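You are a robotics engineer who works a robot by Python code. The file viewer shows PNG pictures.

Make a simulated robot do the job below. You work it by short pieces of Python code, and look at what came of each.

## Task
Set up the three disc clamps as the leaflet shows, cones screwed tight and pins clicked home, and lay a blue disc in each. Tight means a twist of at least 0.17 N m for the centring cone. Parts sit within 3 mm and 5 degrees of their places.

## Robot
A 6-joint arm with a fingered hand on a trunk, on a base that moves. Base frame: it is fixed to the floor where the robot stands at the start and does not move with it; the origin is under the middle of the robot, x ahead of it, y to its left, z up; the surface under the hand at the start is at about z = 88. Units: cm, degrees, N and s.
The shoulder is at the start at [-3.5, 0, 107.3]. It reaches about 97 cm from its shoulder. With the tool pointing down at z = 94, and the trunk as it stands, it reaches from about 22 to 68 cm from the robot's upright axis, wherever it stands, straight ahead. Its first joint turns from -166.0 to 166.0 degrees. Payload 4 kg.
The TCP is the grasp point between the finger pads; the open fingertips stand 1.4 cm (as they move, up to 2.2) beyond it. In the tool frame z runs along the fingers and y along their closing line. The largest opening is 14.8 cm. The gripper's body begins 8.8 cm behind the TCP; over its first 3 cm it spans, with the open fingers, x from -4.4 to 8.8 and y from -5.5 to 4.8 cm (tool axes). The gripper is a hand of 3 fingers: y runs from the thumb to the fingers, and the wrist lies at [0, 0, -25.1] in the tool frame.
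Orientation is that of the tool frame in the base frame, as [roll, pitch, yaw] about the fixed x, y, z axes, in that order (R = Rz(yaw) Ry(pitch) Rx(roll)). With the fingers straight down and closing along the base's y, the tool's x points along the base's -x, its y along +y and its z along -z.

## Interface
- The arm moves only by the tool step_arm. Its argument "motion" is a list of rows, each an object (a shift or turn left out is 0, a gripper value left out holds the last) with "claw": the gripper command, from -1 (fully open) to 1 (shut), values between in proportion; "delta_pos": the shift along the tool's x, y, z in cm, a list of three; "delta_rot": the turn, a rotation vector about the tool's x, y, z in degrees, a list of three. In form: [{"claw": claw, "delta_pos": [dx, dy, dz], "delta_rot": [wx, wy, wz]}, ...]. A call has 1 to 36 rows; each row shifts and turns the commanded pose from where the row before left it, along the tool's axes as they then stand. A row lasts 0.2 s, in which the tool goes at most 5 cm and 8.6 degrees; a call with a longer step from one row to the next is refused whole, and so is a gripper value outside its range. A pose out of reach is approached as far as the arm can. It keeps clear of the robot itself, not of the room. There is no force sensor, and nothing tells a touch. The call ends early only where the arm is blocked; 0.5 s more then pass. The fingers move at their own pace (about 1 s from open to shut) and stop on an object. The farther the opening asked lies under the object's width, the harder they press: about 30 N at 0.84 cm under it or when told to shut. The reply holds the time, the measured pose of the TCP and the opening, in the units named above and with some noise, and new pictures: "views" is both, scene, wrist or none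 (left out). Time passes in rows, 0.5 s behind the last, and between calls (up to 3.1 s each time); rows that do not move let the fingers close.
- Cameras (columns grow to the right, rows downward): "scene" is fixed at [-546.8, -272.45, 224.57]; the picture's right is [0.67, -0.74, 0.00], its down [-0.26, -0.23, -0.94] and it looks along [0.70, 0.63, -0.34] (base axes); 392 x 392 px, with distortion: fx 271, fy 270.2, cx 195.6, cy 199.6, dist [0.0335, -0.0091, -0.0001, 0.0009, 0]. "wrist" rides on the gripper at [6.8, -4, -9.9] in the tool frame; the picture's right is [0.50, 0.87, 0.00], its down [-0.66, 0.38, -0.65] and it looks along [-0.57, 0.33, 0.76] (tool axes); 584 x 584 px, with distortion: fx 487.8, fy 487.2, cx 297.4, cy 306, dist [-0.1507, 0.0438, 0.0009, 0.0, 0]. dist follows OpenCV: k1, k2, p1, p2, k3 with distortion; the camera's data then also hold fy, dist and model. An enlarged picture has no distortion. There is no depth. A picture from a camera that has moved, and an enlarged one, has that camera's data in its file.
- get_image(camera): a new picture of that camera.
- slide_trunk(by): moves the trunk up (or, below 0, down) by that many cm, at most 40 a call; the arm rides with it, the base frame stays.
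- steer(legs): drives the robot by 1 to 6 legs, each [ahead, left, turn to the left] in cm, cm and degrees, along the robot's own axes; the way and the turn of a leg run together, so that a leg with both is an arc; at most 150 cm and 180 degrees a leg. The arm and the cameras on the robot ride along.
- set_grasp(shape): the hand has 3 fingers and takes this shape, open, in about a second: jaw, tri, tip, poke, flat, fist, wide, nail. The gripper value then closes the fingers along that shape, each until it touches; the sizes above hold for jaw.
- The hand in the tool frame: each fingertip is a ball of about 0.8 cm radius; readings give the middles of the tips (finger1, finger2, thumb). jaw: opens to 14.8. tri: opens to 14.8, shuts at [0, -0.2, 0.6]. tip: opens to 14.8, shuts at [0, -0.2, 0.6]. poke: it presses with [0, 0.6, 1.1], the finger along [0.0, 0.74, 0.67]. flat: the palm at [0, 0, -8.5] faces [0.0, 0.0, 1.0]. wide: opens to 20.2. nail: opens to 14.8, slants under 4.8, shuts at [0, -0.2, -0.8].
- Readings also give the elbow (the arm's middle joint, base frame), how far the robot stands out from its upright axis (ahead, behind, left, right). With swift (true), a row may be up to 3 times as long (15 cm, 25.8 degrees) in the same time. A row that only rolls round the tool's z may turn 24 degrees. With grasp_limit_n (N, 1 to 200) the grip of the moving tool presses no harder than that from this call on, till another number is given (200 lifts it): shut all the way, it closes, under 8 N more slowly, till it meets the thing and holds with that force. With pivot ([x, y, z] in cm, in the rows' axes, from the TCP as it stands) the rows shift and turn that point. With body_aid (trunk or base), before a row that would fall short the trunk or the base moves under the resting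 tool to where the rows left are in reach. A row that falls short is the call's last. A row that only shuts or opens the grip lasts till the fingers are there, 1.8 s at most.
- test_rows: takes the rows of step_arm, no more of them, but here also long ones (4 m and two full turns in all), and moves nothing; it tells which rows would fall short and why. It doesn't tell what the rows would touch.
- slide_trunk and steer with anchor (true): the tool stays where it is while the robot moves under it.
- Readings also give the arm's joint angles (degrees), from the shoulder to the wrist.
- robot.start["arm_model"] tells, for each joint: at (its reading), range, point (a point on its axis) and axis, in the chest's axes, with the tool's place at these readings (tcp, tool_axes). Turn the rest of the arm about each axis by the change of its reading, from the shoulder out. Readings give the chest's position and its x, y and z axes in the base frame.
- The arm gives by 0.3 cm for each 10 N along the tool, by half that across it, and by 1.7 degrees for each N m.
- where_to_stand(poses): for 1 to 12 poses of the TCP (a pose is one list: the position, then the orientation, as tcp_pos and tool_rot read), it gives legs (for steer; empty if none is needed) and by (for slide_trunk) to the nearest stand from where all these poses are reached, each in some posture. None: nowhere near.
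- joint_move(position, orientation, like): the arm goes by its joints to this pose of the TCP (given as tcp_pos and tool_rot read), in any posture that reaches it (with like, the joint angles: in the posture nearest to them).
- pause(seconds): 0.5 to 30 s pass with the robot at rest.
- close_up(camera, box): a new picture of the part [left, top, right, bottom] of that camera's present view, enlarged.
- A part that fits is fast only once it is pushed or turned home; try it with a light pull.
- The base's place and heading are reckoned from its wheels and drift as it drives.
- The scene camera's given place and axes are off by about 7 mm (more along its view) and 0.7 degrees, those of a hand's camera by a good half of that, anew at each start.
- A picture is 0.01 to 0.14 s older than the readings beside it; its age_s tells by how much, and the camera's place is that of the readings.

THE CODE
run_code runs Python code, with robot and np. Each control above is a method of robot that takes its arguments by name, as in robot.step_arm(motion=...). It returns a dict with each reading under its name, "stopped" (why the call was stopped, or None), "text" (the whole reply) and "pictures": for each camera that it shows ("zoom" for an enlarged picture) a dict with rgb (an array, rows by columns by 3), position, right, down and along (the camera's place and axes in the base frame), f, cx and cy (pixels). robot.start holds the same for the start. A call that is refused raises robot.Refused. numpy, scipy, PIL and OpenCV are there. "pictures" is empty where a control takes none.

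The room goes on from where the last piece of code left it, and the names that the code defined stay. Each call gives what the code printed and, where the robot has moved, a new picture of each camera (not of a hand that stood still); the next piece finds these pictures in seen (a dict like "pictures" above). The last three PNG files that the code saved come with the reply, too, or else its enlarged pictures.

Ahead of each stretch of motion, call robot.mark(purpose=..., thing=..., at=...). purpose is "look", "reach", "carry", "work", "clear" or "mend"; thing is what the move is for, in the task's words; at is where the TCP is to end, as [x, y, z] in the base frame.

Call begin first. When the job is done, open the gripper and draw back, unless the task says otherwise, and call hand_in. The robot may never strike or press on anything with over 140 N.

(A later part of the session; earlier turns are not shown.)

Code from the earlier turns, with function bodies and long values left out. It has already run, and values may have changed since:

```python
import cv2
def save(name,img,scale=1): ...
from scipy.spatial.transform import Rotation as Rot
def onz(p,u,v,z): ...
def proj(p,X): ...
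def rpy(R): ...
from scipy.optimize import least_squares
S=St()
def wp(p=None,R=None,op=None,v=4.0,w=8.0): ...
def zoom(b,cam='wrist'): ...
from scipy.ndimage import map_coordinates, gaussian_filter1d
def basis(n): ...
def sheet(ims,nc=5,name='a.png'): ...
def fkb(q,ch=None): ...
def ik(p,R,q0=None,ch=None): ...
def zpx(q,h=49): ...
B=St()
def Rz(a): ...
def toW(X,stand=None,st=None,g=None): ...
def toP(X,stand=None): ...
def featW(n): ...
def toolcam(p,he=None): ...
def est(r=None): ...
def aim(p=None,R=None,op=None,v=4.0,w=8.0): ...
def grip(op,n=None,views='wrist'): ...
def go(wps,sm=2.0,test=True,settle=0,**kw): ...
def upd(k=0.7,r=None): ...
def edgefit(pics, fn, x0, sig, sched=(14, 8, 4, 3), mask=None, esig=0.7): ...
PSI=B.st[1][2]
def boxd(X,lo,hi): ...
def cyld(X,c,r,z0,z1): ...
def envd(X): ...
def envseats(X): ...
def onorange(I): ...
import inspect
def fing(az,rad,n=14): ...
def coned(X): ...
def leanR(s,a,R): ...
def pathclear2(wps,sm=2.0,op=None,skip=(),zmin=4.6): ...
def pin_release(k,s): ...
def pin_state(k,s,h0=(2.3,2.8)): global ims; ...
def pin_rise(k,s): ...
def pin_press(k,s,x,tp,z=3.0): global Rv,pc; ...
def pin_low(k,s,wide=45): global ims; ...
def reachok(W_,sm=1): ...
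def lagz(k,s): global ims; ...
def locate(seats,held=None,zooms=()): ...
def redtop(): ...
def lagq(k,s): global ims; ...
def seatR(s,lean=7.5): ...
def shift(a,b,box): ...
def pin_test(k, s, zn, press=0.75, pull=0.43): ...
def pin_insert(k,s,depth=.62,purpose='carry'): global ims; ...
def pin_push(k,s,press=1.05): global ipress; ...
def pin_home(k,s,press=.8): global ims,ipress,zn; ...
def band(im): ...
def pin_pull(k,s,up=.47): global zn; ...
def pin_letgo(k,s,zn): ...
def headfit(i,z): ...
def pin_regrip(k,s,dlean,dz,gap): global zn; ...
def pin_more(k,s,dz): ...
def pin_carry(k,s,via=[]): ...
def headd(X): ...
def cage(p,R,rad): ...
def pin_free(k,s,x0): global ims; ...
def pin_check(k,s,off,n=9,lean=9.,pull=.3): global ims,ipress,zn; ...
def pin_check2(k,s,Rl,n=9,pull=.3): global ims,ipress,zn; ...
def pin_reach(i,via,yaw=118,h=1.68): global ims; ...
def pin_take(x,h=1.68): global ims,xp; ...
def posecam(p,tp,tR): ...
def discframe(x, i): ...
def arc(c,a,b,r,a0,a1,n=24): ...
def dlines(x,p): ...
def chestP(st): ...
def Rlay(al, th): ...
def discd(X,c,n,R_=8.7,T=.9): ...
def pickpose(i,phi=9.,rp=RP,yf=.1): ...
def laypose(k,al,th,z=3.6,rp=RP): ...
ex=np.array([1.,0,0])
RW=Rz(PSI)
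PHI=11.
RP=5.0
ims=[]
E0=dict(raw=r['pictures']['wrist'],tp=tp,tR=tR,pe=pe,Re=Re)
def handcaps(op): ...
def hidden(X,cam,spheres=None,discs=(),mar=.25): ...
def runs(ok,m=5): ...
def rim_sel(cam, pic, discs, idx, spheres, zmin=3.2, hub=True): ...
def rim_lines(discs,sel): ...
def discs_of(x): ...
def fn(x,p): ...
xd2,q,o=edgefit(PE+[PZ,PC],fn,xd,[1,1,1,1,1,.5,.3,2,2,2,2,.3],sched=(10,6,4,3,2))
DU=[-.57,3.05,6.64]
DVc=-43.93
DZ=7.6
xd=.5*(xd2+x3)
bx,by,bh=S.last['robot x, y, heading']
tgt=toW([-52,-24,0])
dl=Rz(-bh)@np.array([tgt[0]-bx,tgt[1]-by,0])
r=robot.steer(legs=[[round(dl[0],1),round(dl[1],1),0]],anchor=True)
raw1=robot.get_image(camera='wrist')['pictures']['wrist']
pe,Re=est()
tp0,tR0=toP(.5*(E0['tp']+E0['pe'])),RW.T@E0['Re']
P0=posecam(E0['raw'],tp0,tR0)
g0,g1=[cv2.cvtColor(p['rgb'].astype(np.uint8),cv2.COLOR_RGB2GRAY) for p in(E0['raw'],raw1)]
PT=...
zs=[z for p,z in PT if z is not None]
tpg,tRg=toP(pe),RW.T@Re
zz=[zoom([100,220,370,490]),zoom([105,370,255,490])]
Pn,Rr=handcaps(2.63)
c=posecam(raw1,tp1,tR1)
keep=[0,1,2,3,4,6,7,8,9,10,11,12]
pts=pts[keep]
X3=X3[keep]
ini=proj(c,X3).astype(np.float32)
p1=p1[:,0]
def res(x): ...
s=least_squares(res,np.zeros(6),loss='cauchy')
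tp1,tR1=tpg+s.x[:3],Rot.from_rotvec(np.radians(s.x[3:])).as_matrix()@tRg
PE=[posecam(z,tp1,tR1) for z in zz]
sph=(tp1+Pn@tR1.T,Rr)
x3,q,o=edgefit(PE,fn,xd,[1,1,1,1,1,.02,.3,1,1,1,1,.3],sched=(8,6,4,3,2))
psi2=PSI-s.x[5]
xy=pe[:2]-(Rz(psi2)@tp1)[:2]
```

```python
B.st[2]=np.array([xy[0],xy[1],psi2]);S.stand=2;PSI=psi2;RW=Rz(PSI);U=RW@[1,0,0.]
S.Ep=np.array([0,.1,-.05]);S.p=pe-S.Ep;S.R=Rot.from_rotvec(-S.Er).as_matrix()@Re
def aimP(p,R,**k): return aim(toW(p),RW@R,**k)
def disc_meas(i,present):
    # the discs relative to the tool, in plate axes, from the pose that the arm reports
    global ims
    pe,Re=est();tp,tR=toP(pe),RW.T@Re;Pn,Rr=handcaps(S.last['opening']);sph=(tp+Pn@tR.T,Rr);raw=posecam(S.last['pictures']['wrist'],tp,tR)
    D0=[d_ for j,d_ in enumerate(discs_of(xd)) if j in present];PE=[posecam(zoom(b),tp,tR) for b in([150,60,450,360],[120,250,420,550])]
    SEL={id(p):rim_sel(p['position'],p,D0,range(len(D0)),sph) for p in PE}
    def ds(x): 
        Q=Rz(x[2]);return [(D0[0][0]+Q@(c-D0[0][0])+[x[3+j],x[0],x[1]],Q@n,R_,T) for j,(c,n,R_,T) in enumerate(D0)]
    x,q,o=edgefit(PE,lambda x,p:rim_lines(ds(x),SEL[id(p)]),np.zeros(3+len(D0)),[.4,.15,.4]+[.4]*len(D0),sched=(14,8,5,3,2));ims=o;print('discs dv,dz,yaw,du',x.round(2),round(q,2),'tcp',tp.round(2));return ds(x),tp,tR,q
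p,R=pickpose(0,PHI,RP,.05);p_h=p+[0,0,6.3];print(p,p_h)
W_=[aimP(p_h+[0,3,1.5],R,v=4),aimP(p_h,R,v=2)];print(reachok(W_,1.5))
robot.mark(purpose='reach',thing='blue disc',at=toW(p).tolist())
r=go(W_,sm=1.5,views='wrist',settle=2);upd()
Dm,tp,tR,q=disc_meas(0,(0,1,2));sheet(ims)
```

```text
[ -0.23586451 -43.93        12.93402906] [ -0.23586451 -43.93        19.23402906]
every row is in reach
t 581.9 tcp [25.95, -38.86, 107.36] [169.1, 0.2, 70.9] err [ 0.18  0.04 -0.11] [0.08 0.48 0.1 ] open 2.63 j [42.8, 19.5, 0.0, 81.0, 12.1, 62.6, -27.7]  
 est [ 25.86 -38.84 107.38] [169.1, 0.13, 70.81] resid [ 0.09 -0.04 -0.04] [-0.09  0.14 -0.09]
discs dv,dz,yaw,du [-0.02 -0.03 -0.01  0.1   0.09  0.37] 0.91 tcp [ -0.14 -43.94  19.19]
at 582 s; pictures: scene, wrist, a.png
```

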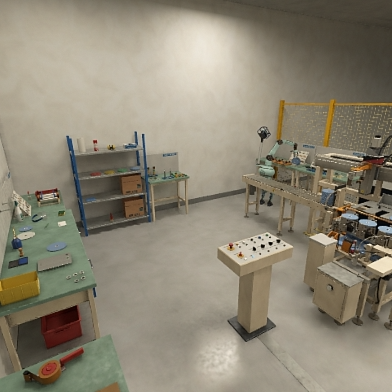

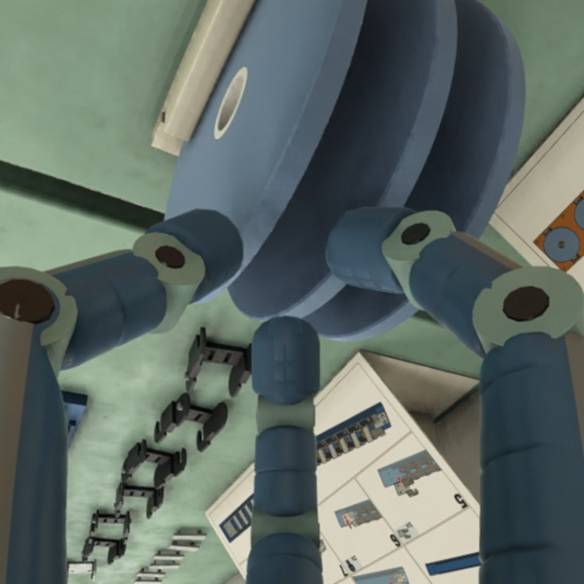

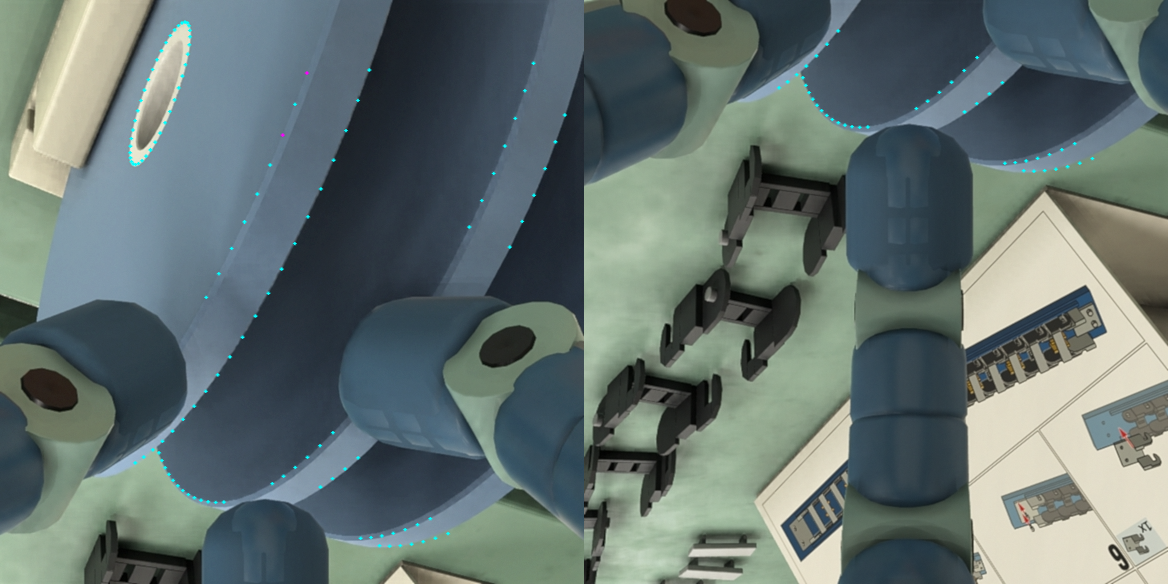

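```python
def fingoverlay(op,pic):
    p=toolcam(pic);im=pic['rgb'].copy().astype(np.uint8);cam=p['position']
    for az in(-90,30,150):
        Pn,Rr=fing(az,(op+.55)/2+1.05,3)
        for c,r_ in zip(Pn[[0,2,5]],Rr[[0,2,5]]):
            d_=c-cam;L=np.linalg.norm(d_);a,b=basis(d_/L);t=np.linspace(0,2*np.pi,40);X=c-d_/L*r_**2/L+r_*np.sqrt(1-(r_/L)**2)*(np.outer(np.cos(t),a)+np.outer(np.sin(t),b))
            for q_ in proj(p,X): cv2.circle(im,(int(q_[0]*16),int(q_[1]*16)),14,(0,255,255),-1,cv2.LINE_AA,4)
    return im
save('a.png',fingoverlay(2.63,S.last['pictures']['wrist']),1.7)
```

```text
at 582 s; pictures: a.png
```

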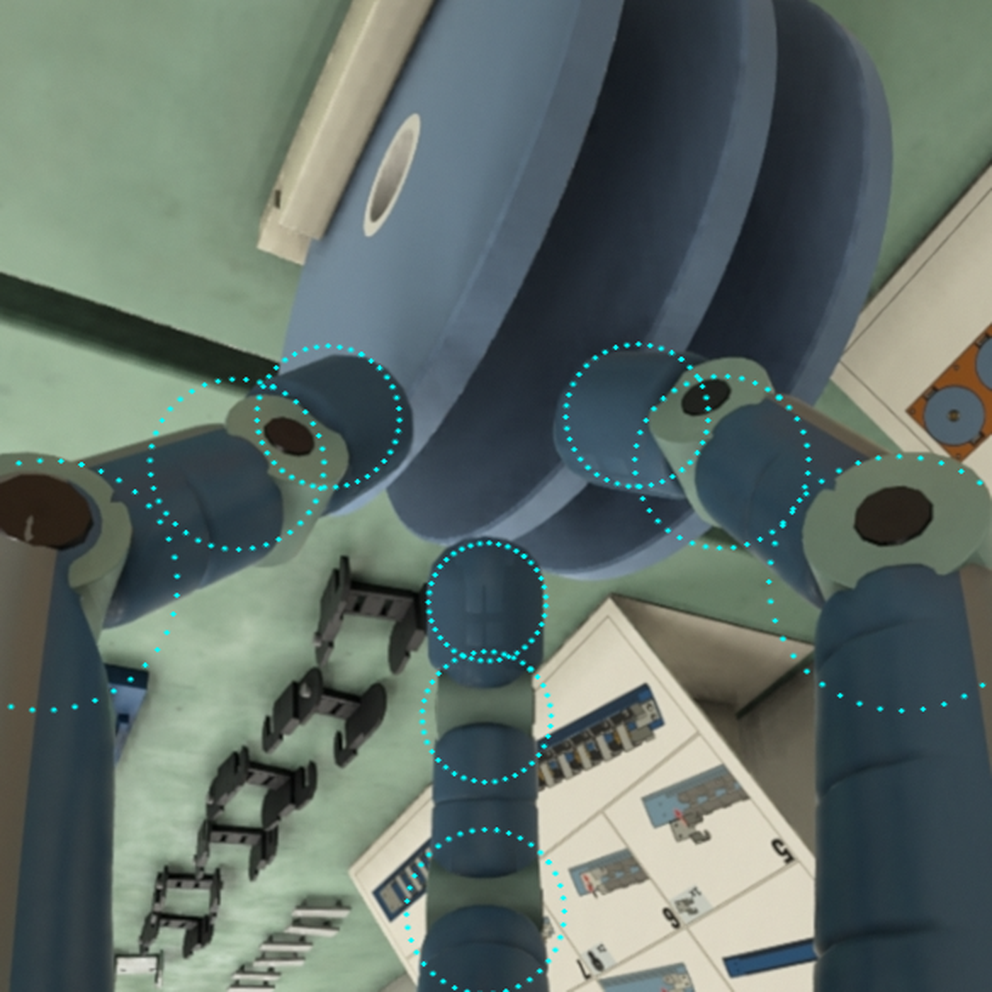

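```python
def disc_down(i,Dm,tp,yf=0.):
    c=Dm[0][0];p,R=pickpose(i,PHI,RP,yf);p=p+(c-[DU[i],DVc,DZ]);dp=RW@(p-tp);print('move',(p-tp).round(2));assert np.linalg.norm(dp[:2])<.5
    robot.mark(purpose='reach',thing='blue disc',at=toW(p).tolist())
    r=go([wp(S.p+dp*[1,1,0]+[0,0,-1.2],v=1.),wp(S.p+dp,v=1.)],sm=1.3,views='wrist',settle=1);pe,Re=est();print('give',(pe-S.p-S.Ep).round(2),r['fingertips'])
disc_down(0,Dm,tp)
Dm2,tp,tR,q=disc_meas(0,(0,1,2));print('face y',[(tR.T@(c+n*T/2*sg+[0,0,RP]-tp)).round(2) for (c,n,R_,T),sg in zip(Dm2[:2],(1,-1))]);sheet(ims)
```

```text
move [ 0.05 -0.02 -6.27]
t 584.0 tcp [25.79, -38.88, 101.02] [169.1, 0.2, 70.8] err [-0.02  0.06 -0.18] [0.08 0.48 0.  ] open 2.64 j [42.0, 22.2, 0.0, 87.5, 13.0, 53.5, -29.2]  
give [-0.07  0.04 -0.07] [[1.81, 1.02, 0.65], [-1.74, 0.99, 0.53], [0.0, -2.13, 0.64]]
discs dv,dz,yaw,du [-0.03  0.09  0.61  0.12  0.17 -0.19] 0.72 tcp [ -0.2  -43.94  12.87]
face y [array([-0.02,  0.15,  0.2 ]), array([0.02, 2.89, 0.73])]
at 584 s; pictures: scene, wrist, a.png
```

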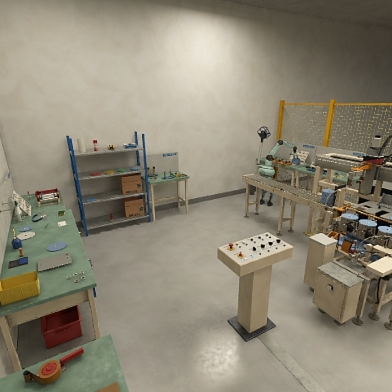

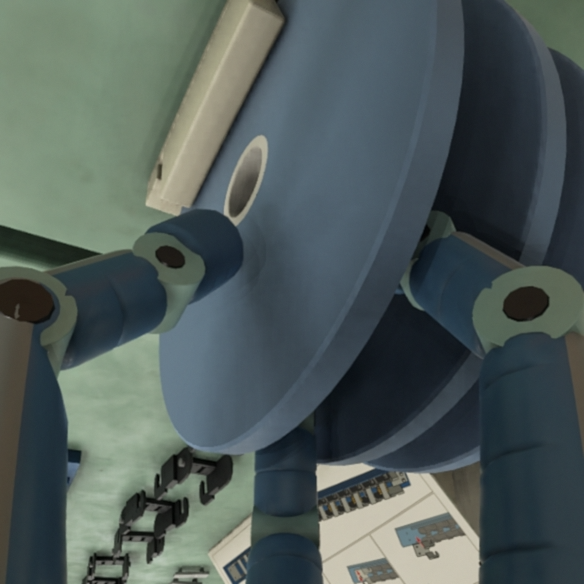

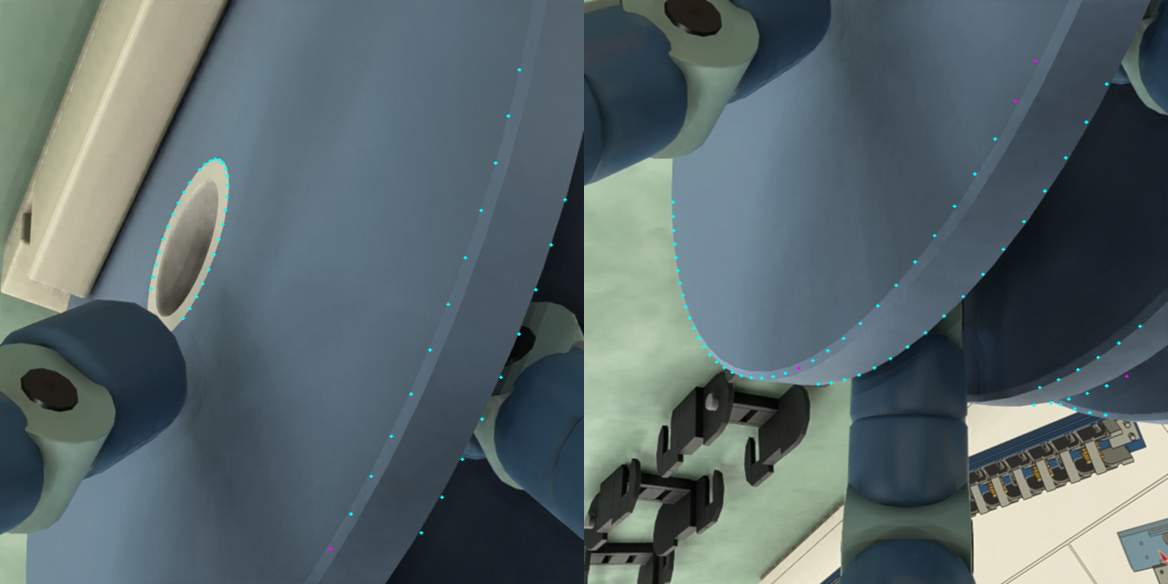

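```python
r=grip(None,7);i0=r['pictures']['wrist']['rgb']
r=grip(None,22);pe,Re=est();print('give',(pe-S.p-S.Ep).round(2),rpy(Re));sheet([i0,r['pictures']['wrist']['rgb']])
```

```text
t 585.3 tcp [25.8, -38.89, 101.07] [169.1, 0.2, 70.8] err [-0.01  0.05 -0.13] [0.08 0.48 0.  ] open 0.95 j [42.0, 22.2, 0.0, 87.5, 13.0, 53.5, -29.1]  
 tips [[0.98, 0.58, 0.71], [-0.82, 0.6, 0.7], [-0.02, -1.74, 0.58]]
t 586.6 tcp [25.63, -38.8, 101.1] [169.2, 0.2, 70.8] err [-0.18  0.14 -0.1 ] [0.11 0.57 0.  ] open 0.84 j [42.0, 22.2, 0.0, 87.3, 12.9, 53.8, -29.1]  
 tips [[0.48, 0.4, 0.48], [-0.48, 0.44, 0.52], [-0.05, -1.57, 0.51]]
give [-0.17  0.05  0.  ] [169.20076548   0.15714142  70.81454317]
at 587 s; pictures: scene, wrist, a.png
```

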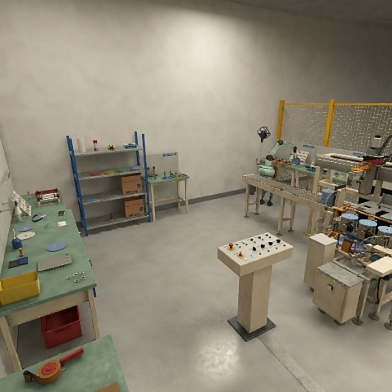

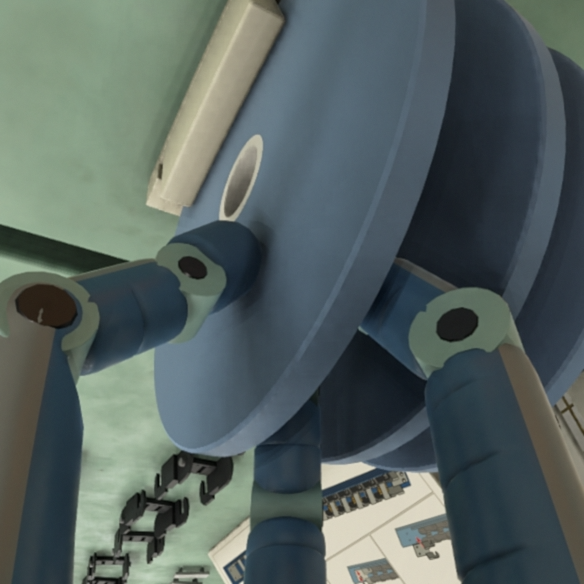

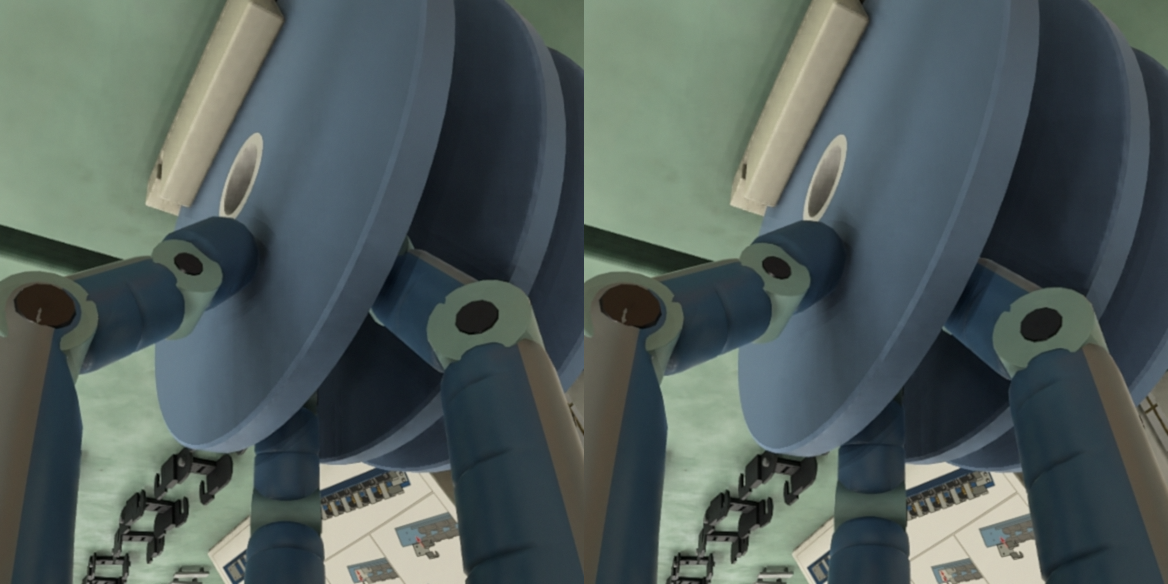

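```python
def disc_of(x):
    # centre (tool frame), droop about x, roll about z (degrees)
    n=Rot.from_euler('xz',x[3:5],degrees=True).as_matrix()@[0,1.,0];return np.array(x[:3]),n,8.64,.9
def hand_disc(x0,show=True):
    global ims
    raw=toolcam(S.last['pictures']['wrist']);Pn,Rr=handcaps(.9);c=disc_of(x0)[0];q_=proj(raw,c)[0]
    PE=[toolcam(zoom([0,0,584,584])),toolcam(zpx(np.clip(q_,75,509),70))];x=np.array(x0,float)
    def cost(xx):
        L=rim_lines([disc_of(xx)],sel0);Q=np.vstack([proj(PE[0],l) for l in L]);ok=((Q>1)&(Q<582)).all(1);return -np.mean(map_coordinates(G,[Q[ok,1],Q[ok,0]],order=1))
    g=cv2.GaussianBlur(np.sqrt(PE[0]['rgb'].astype(np.float32)+4),(0,0),1.5);G=np.minimum(np.sqrt((np.array(np.gradient(g,axis=(0,1)))**2).sum((0,3))),.25);G=cv2.GaussianBlur(G,(0,0),2)
    piv=np.array([x[0],-.45,.35]);best=[]
    sel0=rim_sel(raw['position'],PE[0],[disc_of(x)],[0],(Pn,Rr),zmin=-99)
    for da in np.arange(-14,14.1,1):
        for db in(-3,0,3):
            Q=Rot.from_euler('x',da,degrees=True).as_matrix();xx=np.r_[piv+Q@(x[:3]-piv),x[3]+da,x[4]+db];best.append((cost(xx),xx))
    best.sort(key=lambda t:t[0]);C=[]
    for _,xx in best[:3]+[(0,x)]:
        SEL={id(p):rim_sel(raw['position'],p,[disc_of(xx)],[0],(Pn,Rr),zmin=-99) for p in PE};P_=[p for p in PE if SEL[id(p)]]
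        C.append(edgefit(P_,lambda x,p:rim_lines([disc_of(x)],SEL[id(p)]),xx,[1,.5,1,6,6],sched=(16,10,6,4,3)))
    x,q,ims=max(C,key=lambda t:t[1]);print('disc in hand',x.round(2),round(q,2),[round(t[1],2) for t in C]);return x,q
pe,Re=est();tp,tR=toP(pe),RW.T@Re;c=tR.T@(Dm2[0][0]-tp);n=tR.T@[1.,0,0];x0=np.r_[c,np.degrees(np.arcsin(n[2])),0];print(x0)
xh,q=hand_disc(x0);sheet(ims)
```

```text
[ 0.00558834 -1.1371371   5.11224531 10.79900451  0.        ]
disc in hand [-0.86 -0.76  5.57  7.5   2.01] 0.65 [0.63, 0.61, 0.65, 0.63]
at 587 s; pictures: a.png
```

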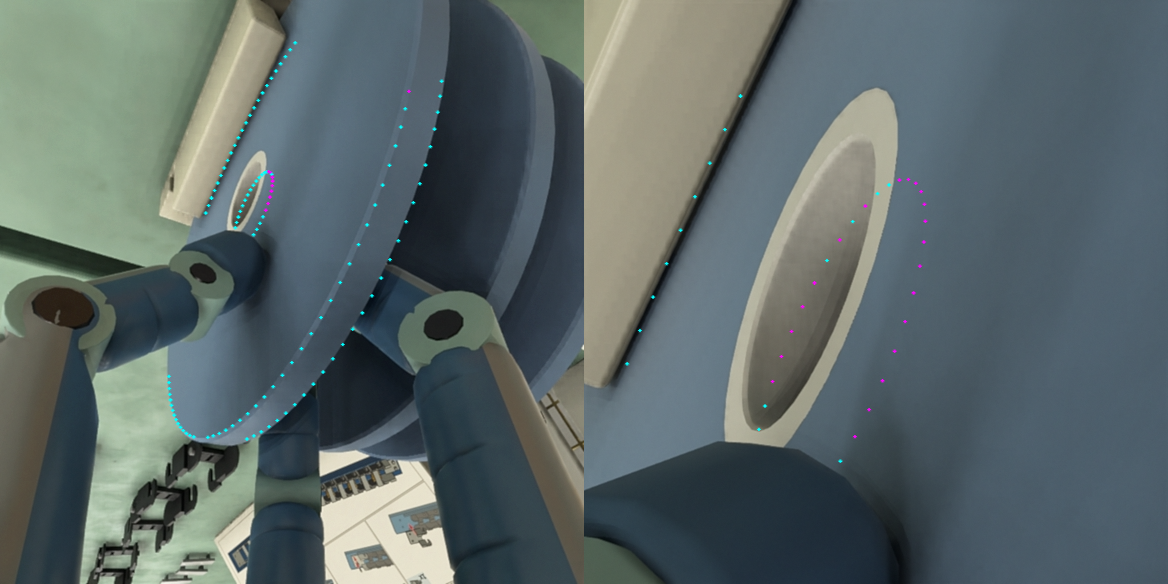

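```python
def disc_lift(h=7.5,un=9.):
    pv=S.p+S.R@[0,-.45,.35];V=RW@[0,1.,0]
    def at(dz,a): Q=Rot.from_rotvec(np.radians(a)*V).as_matrix();return wp(pv+Q@(S.p-pv)+[0,0,dz],Q@S.R,v=1.0,w=4)
    robot.mark(purpose='carry',thing='blue disc',at=(S.p+S.Ep+[0,0,h]).tolist())
    W_=[at(1.4,0),at(3.8,un),at(h,un)];W_[2]['v']=1.4;print(rpy(W_[1]['R']))
    r=go(W_,sm=1.3,views='wrist',settle=1);pe,Re=est();print('give',(pe-S.p-S.Ep).round(2),r['fingertips']);return r
r=disc_lift();save('a.png',zoom([0,0,584,584])['rgb'])
```

```text
[177.62250386   0.13092883  70.81400595]
t 589.4 tcp [25.91, -38.88, 108.44] [177.8, 0.2, 71.0] err [ 0.05  0.08 -0.2 ] [-0.01  0.19  0.19] open 0.84 j [41.4, 25.0, 0.0, 69.0, 7.3, 76.6, -23.9]  
give [-0.04  0.01 -0.02] [[0.48, 0.4, 0.48], [-0.48, 0.44, 0.52], [-0.05, -1.57, 0.51]]
at 589 s; pictures: scene, wrist, a.png
```

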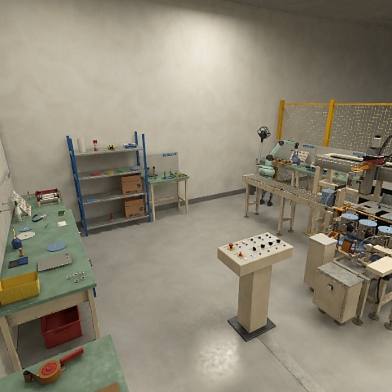

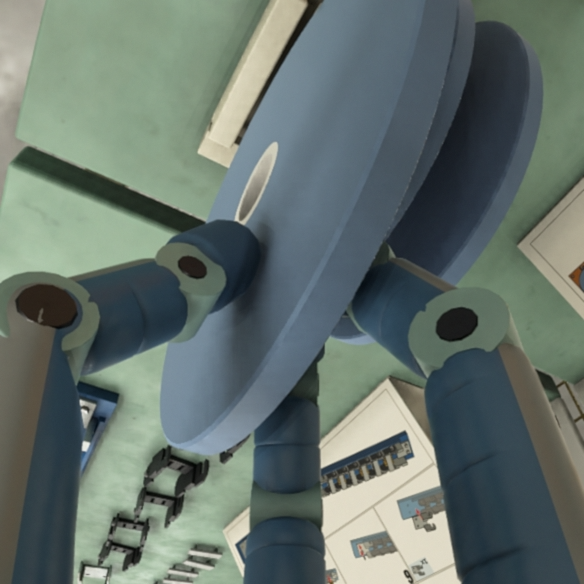

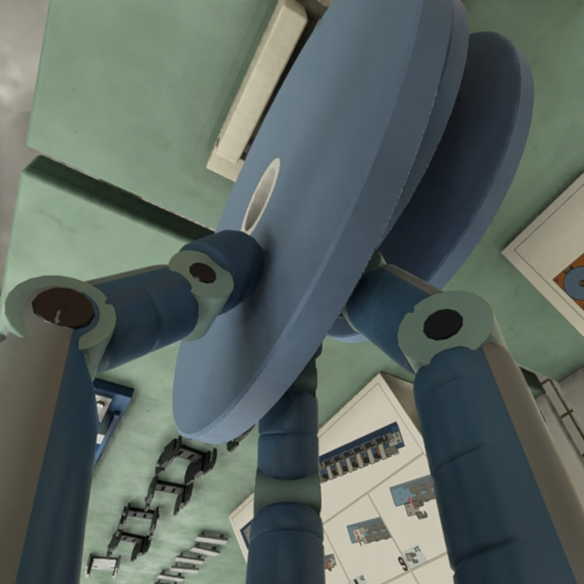

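```python
def hand_disc(x0,span=12):
    global ims
    raw=toolcam(S.last['pictures']['wrist']);Pn,Rr=handcaps(.9);x=np.array(x0,float);q_=proj(raw,disc_of(x)[0])[0]
    PE=[toolcam(zoom([0,0,584,584])),toolcam(zpx(np.clip(q_,80,504),75))]
    g=cv2.GaussianBlur(np.sqrt(PE[0]['rgb'].astype(np.float32)+4),(0,0),1.2);G=np.minimum(np.sqrt((np.array(np.gradient(g,axis=(0,1)))**2).sum((0,3))),.3);G=cv2.GaussianBlur(G,(0,0),1.5)
    piv=np.array([x[0],-.55,.35]);best=[]
    for da in np.arange(-span,span+.1,1.5):
        Q=Rot.from_euler('x',da,degrees=True).as_matrix();xa=np.r_[piv+Q@(x[:3]-piv),x[3]+da,x[4]];sel0=rim_sel(raw['position'],PE[0],[disc_of(xa)],[0],(Pn,Rr),zmin=-99)
        for db in(-2,0,2):
            for dy in(-.15,0,.15):
                xx=xa+[0,dy,0,0,db];Q_=np.vstack([proj(PE[0],l) for l in rim_lines([disc_of(xx)],sel0)]);best.append((-np.mean(map_coordinates(G,[Q_[:,1],Q_[:,0]],order=1)),xx))
    best.sort(key=lambda t:t[0]);C=[]
    for _,xx in best[:3]:
        SEL={id(p):rim_sel(raw['position'],p,[disc_of(xx)],[0],(Pn,Rr),zmin=-99) for p in PE};P_=[p for p in PE if SEL[id(p)]]
        C.append(edgefit(P_,lambda x,p:rim_lines([disc_of(x)],SEL[id(p)]),xx,[.6,.4,.6,4,4],sched=(12,8,5,4,3)))
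    x,q,ims=max(C,key=lambda t:t[1]);print('disc in hand',x.round(2),round(q,2),[round(t[1],2) for t in C]);return x,q
xh,q=hand_disc([0,-.7,5.25,2,0]);sheet(ims)
```

```text
disc in hand [-0.05 -0.78  5.09  2.32 -0.24] 0.94 [0.92, 0.94, 0.94]
at 589 s; pictures: a.png
```

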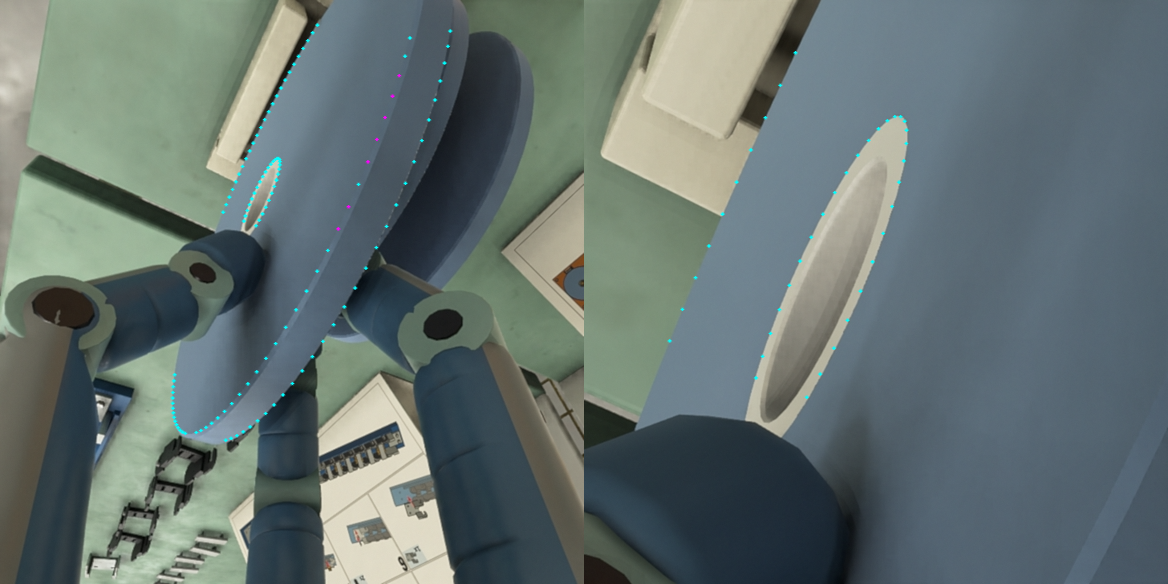

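```python
from scipy.interpolate import PchipInterpolator
RACKED=[1,2];LAID=[]
def env2(X,own=None):
    D=envd(X);D={k:v for k,v in D.items() if not k.startswith('jaw') and k!='cones'};D.update(envseats(X))
    for k in(1,2,3):
        Y=X-[0,(2-k)*21.,0];D['cone%d'%k]=np.minimum(cyld(Y,[0,0],2.5,0,3.6),np.where(np.hypot(Y[:,0],Y[:,1])<.6,np.maximum(Y[:,2]-7.05,0),coned(Y)))
    D['rack']=np.minimum(boxd(X,[-2.8,-51.9,-2],[8.1,-36,.4]),boxd(X,[-2.8,-50,-2],[8.1,-37.8,3.4]))
    for i in RACKED: D['racked%d'%i]=discd(X,np.array([DU[i],DVc,DZ]),ex)
    for k in LAID: D['laid%d'%k]=cyld(X,[0,(2-k)*21.],8.7,3.6,4.5)
    D['bolts']=np.min([cyld(X,[a,b],.8,0,.7) for a in(-9.6,9.6) for b in(-28.5,-10.5,10.5,28.5)],0);D['chain']=boxd(X,[-12,-120,-2],[20,-56,4])
    return D
def hand2(op):
    Pn,Rr=handcaps(op);P2=[];R2=[]
    for t in np.radians(np.arange(0,360,20)):
        for r_,z_,k in((3.5,-10.1,1.3),(3.5,-12.3,1.3),(3.,-15,1.3),(3.,-18,1.3),(3.2,-21,1.3)): P2.append([r_*np.cos(t),r_*np.sin(t),z_]);R2.append(k)
    return dict(fing=(Pn,Rr),body=(np.array(P2),np.array(R2)),wrist=(np.array([[0,0,-25.1]]),np.array([6.5])),cam=(np.array([[7.6,-4.4,-10.9],[6.5,-3.7,-13.5]]),np.array([2.2,1.8])))
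def discpts(x):
    c,n,R_,T=disc_of(x);a,b=basis(n);t=np.linspace(0,2*np.pi,48,endpoint=False);Dr=np.outer(np.cos(t),a)+np.outer(np.sin(t),b)
    return np.vstack([c+r_*Dr for r_ in(8.25,6.5,4.5,2.5)]),np.full(192,.45)
def droop(x,da):
    piv=np.array([x[0],-.55,.35]);Q=Rot.from_euler('x',da,degrees=True).as_matrix();return np.r_[piv+Q@(x[:3]-piv),x[3]+da,x[4]]
def clear2(posesP,op=.9,discs=(),lim=3.):
    parts=hand2(op);parts.update({'disc%d'%j:discpts(x) for j,x in enumerate(discs)});out={}
    for p,R in posesP:
        for nm,(Pn,Rr) in parts.items():
            for k,dd in env2(p+Pn@R.T).items():
                v=float((dd-Rr).min());key=nm.rstrip('0123456789')+':'+k
                if v<min(lim,out.get(key,9)): out[key]=round(v,1)
    return out
def ikP(p,R,q0): return ik(toW(p),RW@R,q0)
def fkP(q): p,R=fkb(q);return toP(p),RW.T@R
def hp(R): z=R[:,2];return np.degrees(np.arctan2(z[1],z[0])).round(1),np.degrees(-np.arcsin(z[2])).round(1),np.degrees(np.arcsin(R[2,0])).round(1)
def crossq(p,q0):
    # TCP at p with a straight wrist and the tool's x level
    def res(x): q=np.array([x[0],x[1],0,x[2],0,0,x[3]]);pp,R=fkP(q);return np.r_[pp-p,30*R[2,0]]
    s=least_squares(res,[q0[0],q0[1],q0[3],0]);x=s.x;return np.array([x[0],x[1],0,x[2],0,0,x[3]])
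def jpath(Q,v=3.2,w=6.):
    Q=np.array(Q,float);PR_=[fkP(q) for q in Q];L=np.r_[0,np.cumsum([max(np.linalg.norm(b[0]-a[0])/v,np.degrees(Rot.from_matrix(a[1].T@b[1]).magnitude())/w) for a,b in zip(PR_[:-1],PR_[1:])])]
    f=PchipInterpolator(L,Q);s=np.linspace(0,L[-1],int(L[-1]*2)+2);return f(s),s,L
def jwps(Qs,v=3.2,w=6.): return [aimP(*fkP(q),v=v,w=w) for q in Qs]
def layP(k,al,th,z,x):
    # tool pose that puts the hole's lower mouth at height z on the cone's axis
    R=Rlay(al,th);c,n,_,T=disc_of(x);return np.array([0,(2-k)*21.,z])-R@(c-n*T/2),R
q0=np.array(S.last['joint angles']);xs=[xh,droop(xh,12)]
q1=ikP(np.array([-4,-32,22.5]),Rlay(0,78),q0)[0];qc=crossq(np.array([-4,0,19.]),[-5,10,0,120]);q3=ikP(*layP(1,44,-3,12,xh),[-18,46,0,116,-9,-93,0])[0]
print(q0,q1,qc.round(1),q3,hp(fkP(qc)[1]))
Qs,s,L=jpath([q0,q1,qc,q3]);print(L)
for q in Qs[::4]: p,R=fkP(q);print(q.round(0),p.round(1),hp(R))
print(clear2([fkP(q) for q in Qs],discs=xs));print(reachok(jwps(Qs[1:]),2))
```

```text
[ 41.4  25.    0.   69.    7.3  76.6 -23.9] [ 31.    6.2   0.   93.9   8.5  60.  -15. ] [ -6.9  -0.1   0.  121.7   0.    0.   -1.5] [-17.   34.2   0.  119.9  -8.9 -76.2  -0.3] (np.float64(26.4), np.float64(41.2), np.float64(0.0))
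[ 0.          3.9700848  14.03102791 21.93641188]
[ 41.  25.   0.  69.   7.  77. -24.] [ -0.1 -43.9  20.5] (np.float64(-4.4), np.float64(87.7), np.float64(-0.2))
[ 37.  13.   0.  83.   8.  69. -19.] [ -2.6 -37.4  22.9] (np.float64(-2.3), np.float64(82.6), np.float64(-0.2))
[ 31.   6.   0.  94.   8.  60. -15.] [ -4.  -32.   22.5] (np.float64(0.0), np.float64(78.0), np.float64(0.0))
[ 24.   4.   0. 102.   8.  50. -11.] [ -4.1 -26.3  19.5] (np.float64(3.8), np.float64(74.5), np.float64(0.3))
[ 15.   2.   0. 110.   6.  39.  -8.] [ -4.7 -19.6  16.9] (np.float64(8.6), np.float64(70.1), np.float64(0.3))
[  6.   1.   0. 116.   4.  27.  -5.] [ -5.3 -12.7  15.4] (np.float64(14.8), np.float64(63.7), np.float64(0.3))
[ -1.   0.   0. 120.   2.  15.  -3.] [-5.4 -6.1 15.7] (np.float64(21.2), np.float64(54.5), np.float64(0.3))
[ -7.  -0.   0. 122.   0.   1.  -2.] [-4.1 -0.2 18.8] (np.float64(26.3), np.float64(41.8), np.float64(0.0))
[-10.   3.   0. 122.  -2. -16.  -1.] [-2.2  5.1 21.8] (np.float64(30.4), np.float64(28.4), np.float64(-0.6))
[-14.  10.   0. 121.  -4. -34.  -1.] [-1.3 10.5 21. ] (np.float64(35.1), np.float64(17.3), np.float64(-0.9))
[-16.  21.   0. 121.  -6. -54.  -0.] [-1.8 15.1 17.5] (np.float64(39.9), np.float64(7.3), np.float64(-0.8))
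[-17.  34.   0. 120.  -9. -76.  -0.] [-3.7 17.4 13. ] (np.float64(43.9), np.float64(-3.0), np.float64(-0.0))
{'disc:racked1': 2.8, 'disc:cone3': -0.4, 'disc:seat3-1': 1.6, 'disc:plate': 1.6, 'disc:cone2': -0.5, 'disc:seat2-1': 2.2}
every row is in reach
at 589 s; pictures: scene, wrist
```

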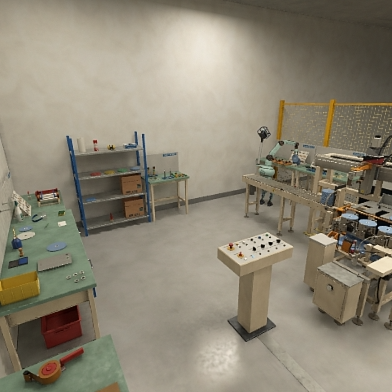

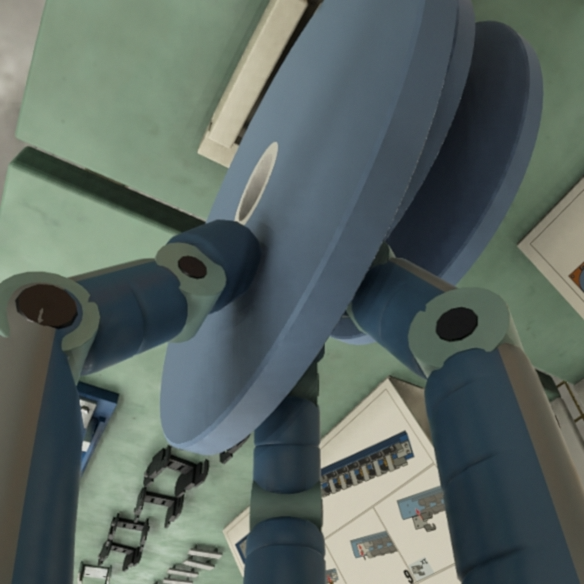

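```python
def wristpath(vias,q0,q1,v=3.2,w=6.,per=2):
    # vias: (position, pitch, roll) in plate axes; the heading follows from a smooth run of joint 5, zero where the wrist is straight
    A=np.array([np.r_[p,th,ro] for p,th,ro in vias]);L=np.r_[0,np.cumsum([max(np.linalg.norm(b[:3]-a[:3])/v,abs(b[3]-a[3])/w) for a,b in zip(A[:-1],A[1:])])]
    s=np.linspace(0,L[-1],int(L[-1]*per)+2);F=PchipInterpolator(L,A)(s)
    def solve(j5s):
        out=[];x=np.array(q0)[[0,1,3,5,6]]
        for f,j5 in zip(F,j5s):
            def res(x):
                pp,R=fkP(np.array([x[0],x[1],0,x[2],j5,x[3],x[4]]));t=np.radians(f[3])
                return np.r_[pp-f[:3],30*(R[2,1]*np.sin(t)+R[2,2]*np.cos(t)),30*(R[2,0]-np.sin(np.radians(f[4])))]
            x=least_squares(res,x).x;out.append([x[0],x[1],0,x[2],j5,x[3],x[4]])
        return np.array(out)
    Q=solve(np.zeros(len(s)))
    for it in range(2):
        j6=Q[:,5]
        if j6[0]*j6[-1]<0:
            i=np.argmin(np.abs(j6));sc=s[i]-j6[i]/np.gradient(j6,s)[i];j5=np.where(s<sc,q0[4]*np.clip((sc-s)/sc,0,1)**1.4,q1[4]*np.clip((s-sc)/(s[-1]-sc),0,1)**1.4)
        else: j5=q0[4]+(q1[4]-q0[4])*s/s[-1]
        Q=solve(j5)
    return Q,s
pe,Re=est();p0,R0=fkP(q0);pend,Rend=layP(1,44,-3,12,xh)
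vias=[(p0,hp(R0)[1],hp(R0)[2]),(np.array([-2.5,-33,23.2]),76,0),(np.array([-3.5,-8,22.5]),42,0),(np.array([-3.8,12,17.5]),10,0),(pend,-3,0)]
Qs,s=wristpath(vias,q0,q3)
for q in Qs[::3]: p,R=fkP(q);print(q.round(0),p.round(1),np.array(hp(R)))
print(clear2([fkP(q) for q in Qs],discs=xs));print(reachok(jwps(Qs[1:]),2))
```

```text
[ 41.  25.   0.  69.   7.  77. -24.] [ -0.1 -43.9  20.5] [-4.7 87.7 -0.2]
[37. 17.  0. 79.  6. 69. -1.] [ -1.3 -39.5  22. ] [-19.1  83.2  -0.1]
[32. 10.  0. 88.  5. 62.  2.] [ -2.3 -35.   23.1] [-16.9  78.4  -0. ]
[27.  4.  0. 96.  4. 54.  2.] [ -2.7 -30.5  23.2] [-11.7  73.   -0. ]
[ 21.  -0.   0. 103.   3.  45.   2.] [ -2.9 -25.8  23.1] [-5.6 67.  -0. ]
[ 16.  -4.   0. 109.   2.  36.   2.] [ -3.1 -21.1  23. ] [ 0.8 60.7 -0. ]
[ 10.  -6.   0. 115.   1.  26.   1.] [ -3.3 -16.3  22.9] [ 7.1 54.1  0. ]
[  5.  -7.   0. 119.   1.  15.   1.] [ -3.4 -11.6  22.7] [13.1 47.3 -0. ]
[ -0.  -6.   0. 123.   0.   4.  -0.] [-3.5 -6.9 22.4] [18.7 40.4  0. ]
[ -5.  -4.   0. 126.  -1.  -9.  -0.] [-3.6 -2.2 21.8] [23.9 33.5 -0. ]
[ -9.   1.   0. 128.  -2. -22.  -0.] [-3.7  2.5 20.8] [28.8 26.4  0. ]
[-12.   7.   0. 129.  -3. -36.  -0.] [-3.8  7.1 19.4] [33.4 19.   0. ]
[-15.  16.   0. 127.  -5. -51.   0.] [-3.8 11.4 17.8] [37.7 11.2 -0. ]
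[-16.  26.   0. 124.  -7. -66.  -0.] [-3.8 15.2 15.3] [41.6  2.9  0. ]
{'disc:racked1': 1.5, 'disc:cone3': 2.4}
every row is in reach
at 589 s; pictures: scene, wrist
```

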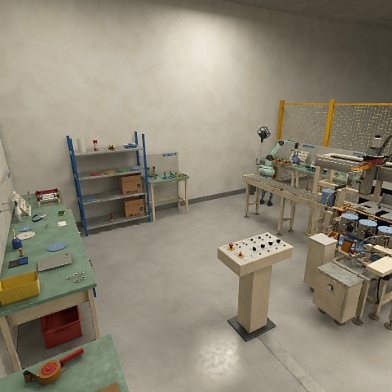

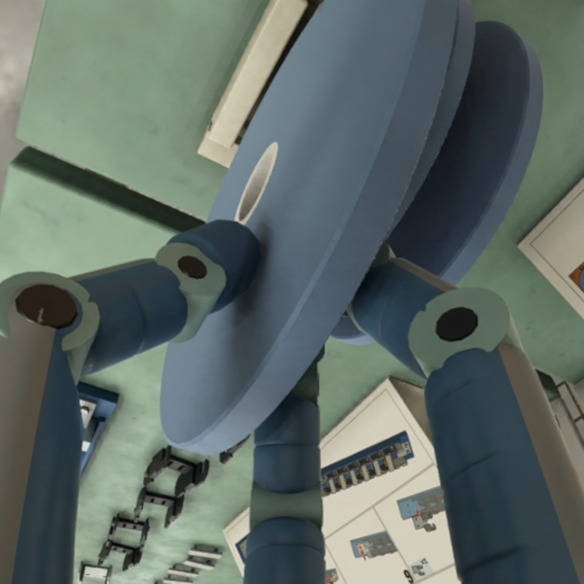

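```python
def Rhpr(ps,th,ro): return Rlay(ps,th)@Rz(ro)
def smooth(t): t=np.clip(t,0,1);return t*t*(3-2*t)
def poses_of(Qs,s,first=None,last=None):
    # keep the heading of the steep end (the rack) until the wrist nears its straight pose
    PR_=[fkP(q) for q in Qs];j6=Qs[:,5];sc=s[np.argmin(np.abs(j6))];out=[]
    for (p,R),si in zip(PR_,s):
        ps=np.degrees(np.arctan2(R[0,0],-R[1,0]))+180;ps=(ps+180)%360-180;d=0
        if first is not None: d=(first-ps)*(1-smooth((si-.25*sc)/(.55*sc)))
        if last is not None: d=(last-ps)*smooth((si-sc-.15*(s[-1]-sc))/(.6*(s[-1]-sc)))
        out.append((p,Rz(d)@R))
    return out
def head_of(R): return (np.degrees(np.arctan2(R[0,0],-R[1,0]))+360)%360-180
print(head_of(Rlay(30,60)),head_of(R0))
PS_=poses_of(Qs,s,first=head_of(R0));q=q0
for j,(p,R) in enumerate(PS_):
    q,e=ikP(p,R,Qs[j])
    if j%3==0: print(q,e,p.round(1),round(head_of(R),1),hp(R)[1])
print(clear2(PS_,discs=xs));W_=[aimP(p,R,v=3.2,w=6) for p,R in PS_[1:]];print(reachok(W_,2))
```

```text
30.0 0.10191513699325583
[ 41.4  25.    0.   69.    7.3  76.5 -23.9] 0.0 [ -0.1 -43.9  20.5] 0.1 87.7
[ 38.3  16.9   0.   79.2   8.6  69.9 -21.6] 0.0 [ -1.3 -39.5  22. ] 0.1 83.2
[ 34.3  10.    0.   87.9   9.5  63.  -18.4] 0.0 [ -2.3 -35.   23.1] 0.1 78.4
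[ 29.    4.4   0.   95.9   8.7  54.5 -12.2] 0.0 [ -2.7 -30.5  23.2] -1.1 73.0
[ 22.4  -0.2   0.  103.    5.5  45.3  -3.7] 0.0 [ -2.9 -25.8  23.1] -2.1 67.0
[ 15.7  -3.6   0.  109.2   1.8  35.8   2.1] 0.0 [ -3.1 -21.1  23. ] 0.6 60.7
[ 10.   -5.9   0.  114.7   0.4  25.7   2.3] 0.0 [ -3.3 -16.3  22.9] 6.7 54.1
[  4.9  -6.8   0.  119.5   0.6  15.    0.5] 0.0 [ -3.4 -11.6  22.7] 13.1 47.3
[ -0.   -6.2   0.  123.2   0.1   3.7  -0.1] 0.0 [-3.5 -6.9 22.4] 18.7 40.4
[ -4.7  -3.8   0.  126.2  -0.5  -8.6  -0.5] 0.0 [-3.6 -2.2 21.8] 23.9 33.5
[ -8.8   0.8   0.  128.1  -1.8 -22.1  -0.3] 0.0 [-3.7  2.5 20.8] 28.8 26.4
[-12.1   7.3   0.  128.6  -3.4 -36.4  -0.1] 0.0 [-3.8  7.1 19.4] 33.4 19.0
[-14.6  15.5   0.  127.4  -5.3 -51.    0. ] 0.0 [-3.8 11.4 17.8] 37.7 11.2
[-16.3  26.    0.  124.   -7.4 -66.2  -0.1] 0.0 [-3.8 15.2 15.3] 41.6 2.9
{'disc:racked1': 2.5, 'disc:cone3': 2.4}
every row is in reach
at 589 s; pictures: scene, wrist
```

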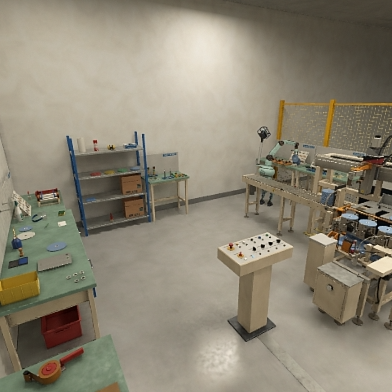

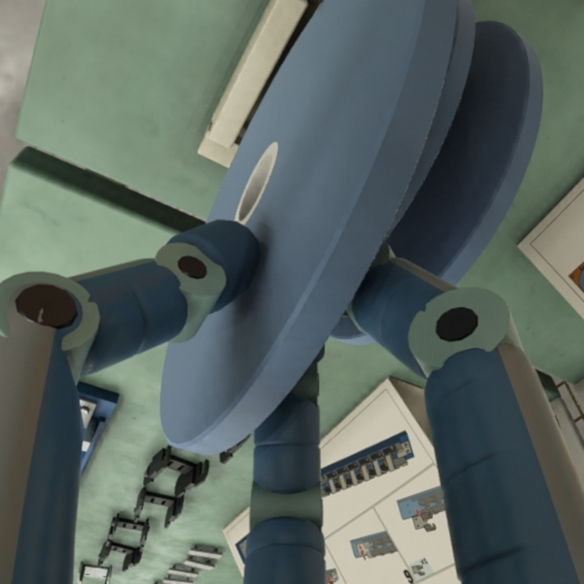

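```python
robot.mark(purpose='carry',thing='blue disc',at=toW(layP(1,44,10,3.6,xh)[0]).tolist())
r=go(W_[:18],sm=2,views='wrist',settle=1);pe,Re=est();print('give',(pe-S.p-S.Ep).round(2),np.degrees(Rot.from_matrix(Re@S.R.T).as_rotvec()-S.Er).round(2),r['fingertips'],hp(RW.T@Re))
xh1,q=hand_disc(droop(xh,3));sheet(ims)
```

```text
t 592.2 tcp [31.72, -11.67, 111.07] [144.1, 0.1, 77.6] err [-0.13  0.11 -0.07] [0.12 0.41 0.04] open 0.84 j [9.9, -6.1, 0.0, 114.9, 0.0, 25.8, 2.7]  
give [-0.14  0.03  0.02] [-0.06  0.08 -0.06] [[0.48, 0.4, 0.48], [-0.48, 0.44, 0.52], [-0.05, -1.57, 0.51]] (np.float64(6.6), np.float64(54.1), np.float64(-0.1))
disc in hand [-0.04 -0.95  5.05  4.21 -0.34] 0.82 [0.81, 0.81, 0.82]
at 592 s; pictures: scene, wrist, a.png
```

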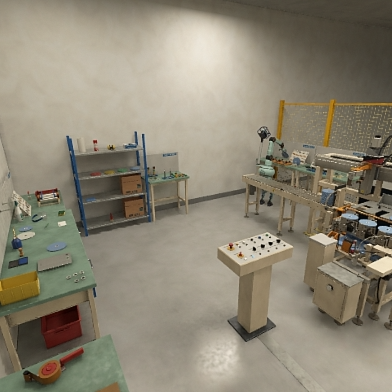

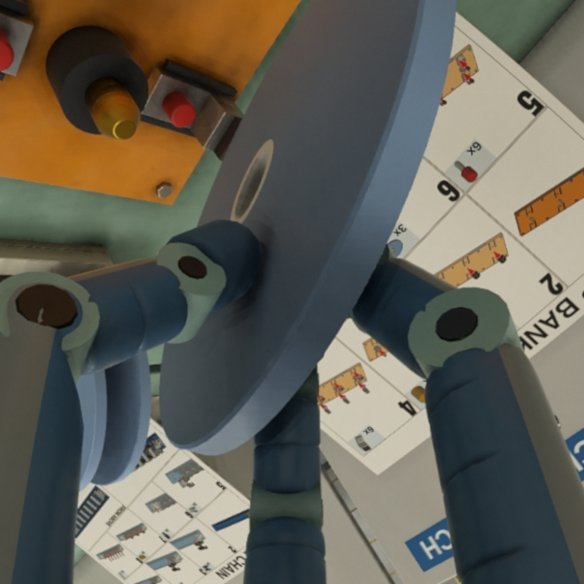

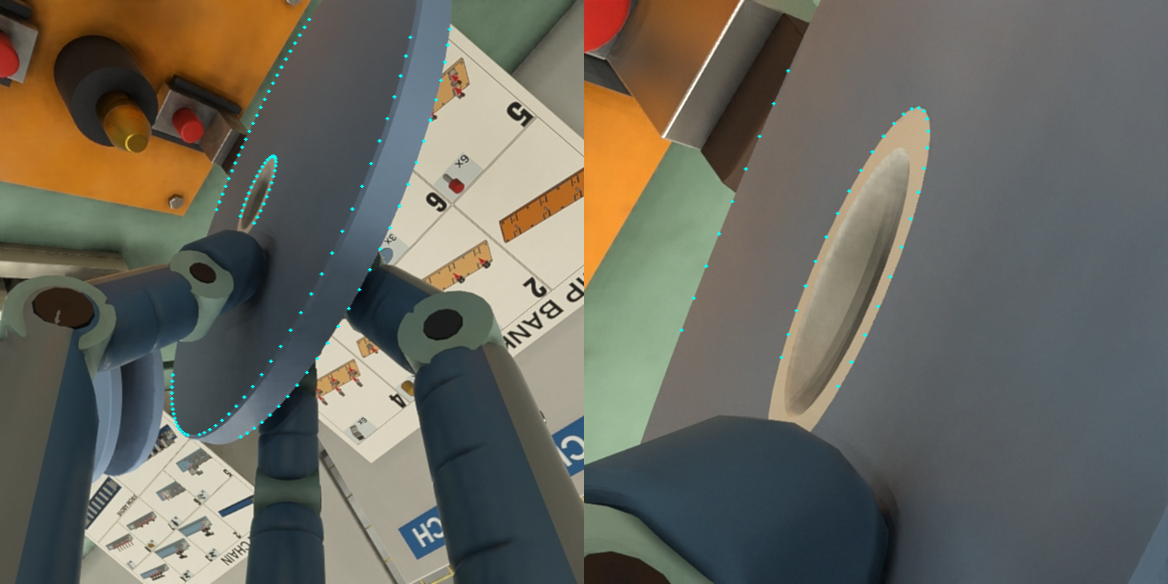

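```python
xh=droop(xh1,1.3);pend,Rend=layP(1,44,-3,9.5,xh)
W2=[aimP(p,R,v=3.0,w=5.5) for p,R in PS_[19:]]+[aimP(pend,Rend,v=1.5)];print(clear2(PS_[19:]+[(pend,Rend)],discs=[xh,droop(xh,5)]))
r=go(W2,sm=2,views='wrist',settle=2);pe,Re=upd();print(r['fingertips'],hp(RW.T@Re))
xh,q=hand_disc(xh,6);sheet(ims)
```

```text
{'disc:cone1': 2.4}
t 596.1 tcp [42.47, 20.26, 99.0] [87.1, -0.1, 115.0] err [-0.09 -0.04 -0.01] [0.26 0.49 0.18] open 0.84 j [-16.9, 37.2, 0.0, 119.4, -9.2, -78.5, -0.5]  
 est [42.41 20.37 98.99] [87.12, -0.11, 115.09] resid [-0.22 -0.01  0.07] [0.05 0.15 0.2 ]
[[0.48, 0.4, 0.48], [-0.48, 0.44, 0.52], [-0.05, -1.57, 0.51]] (np.float64(44.2), np.float64(-2.9), np.float64(0.1))
disc in hand [-0.02 -1.3   4.99  8.63 -0.51] 0.79 [0.79, 0.79, 0.77]
at 596 s; pictures: scene, wrist, a.png
```

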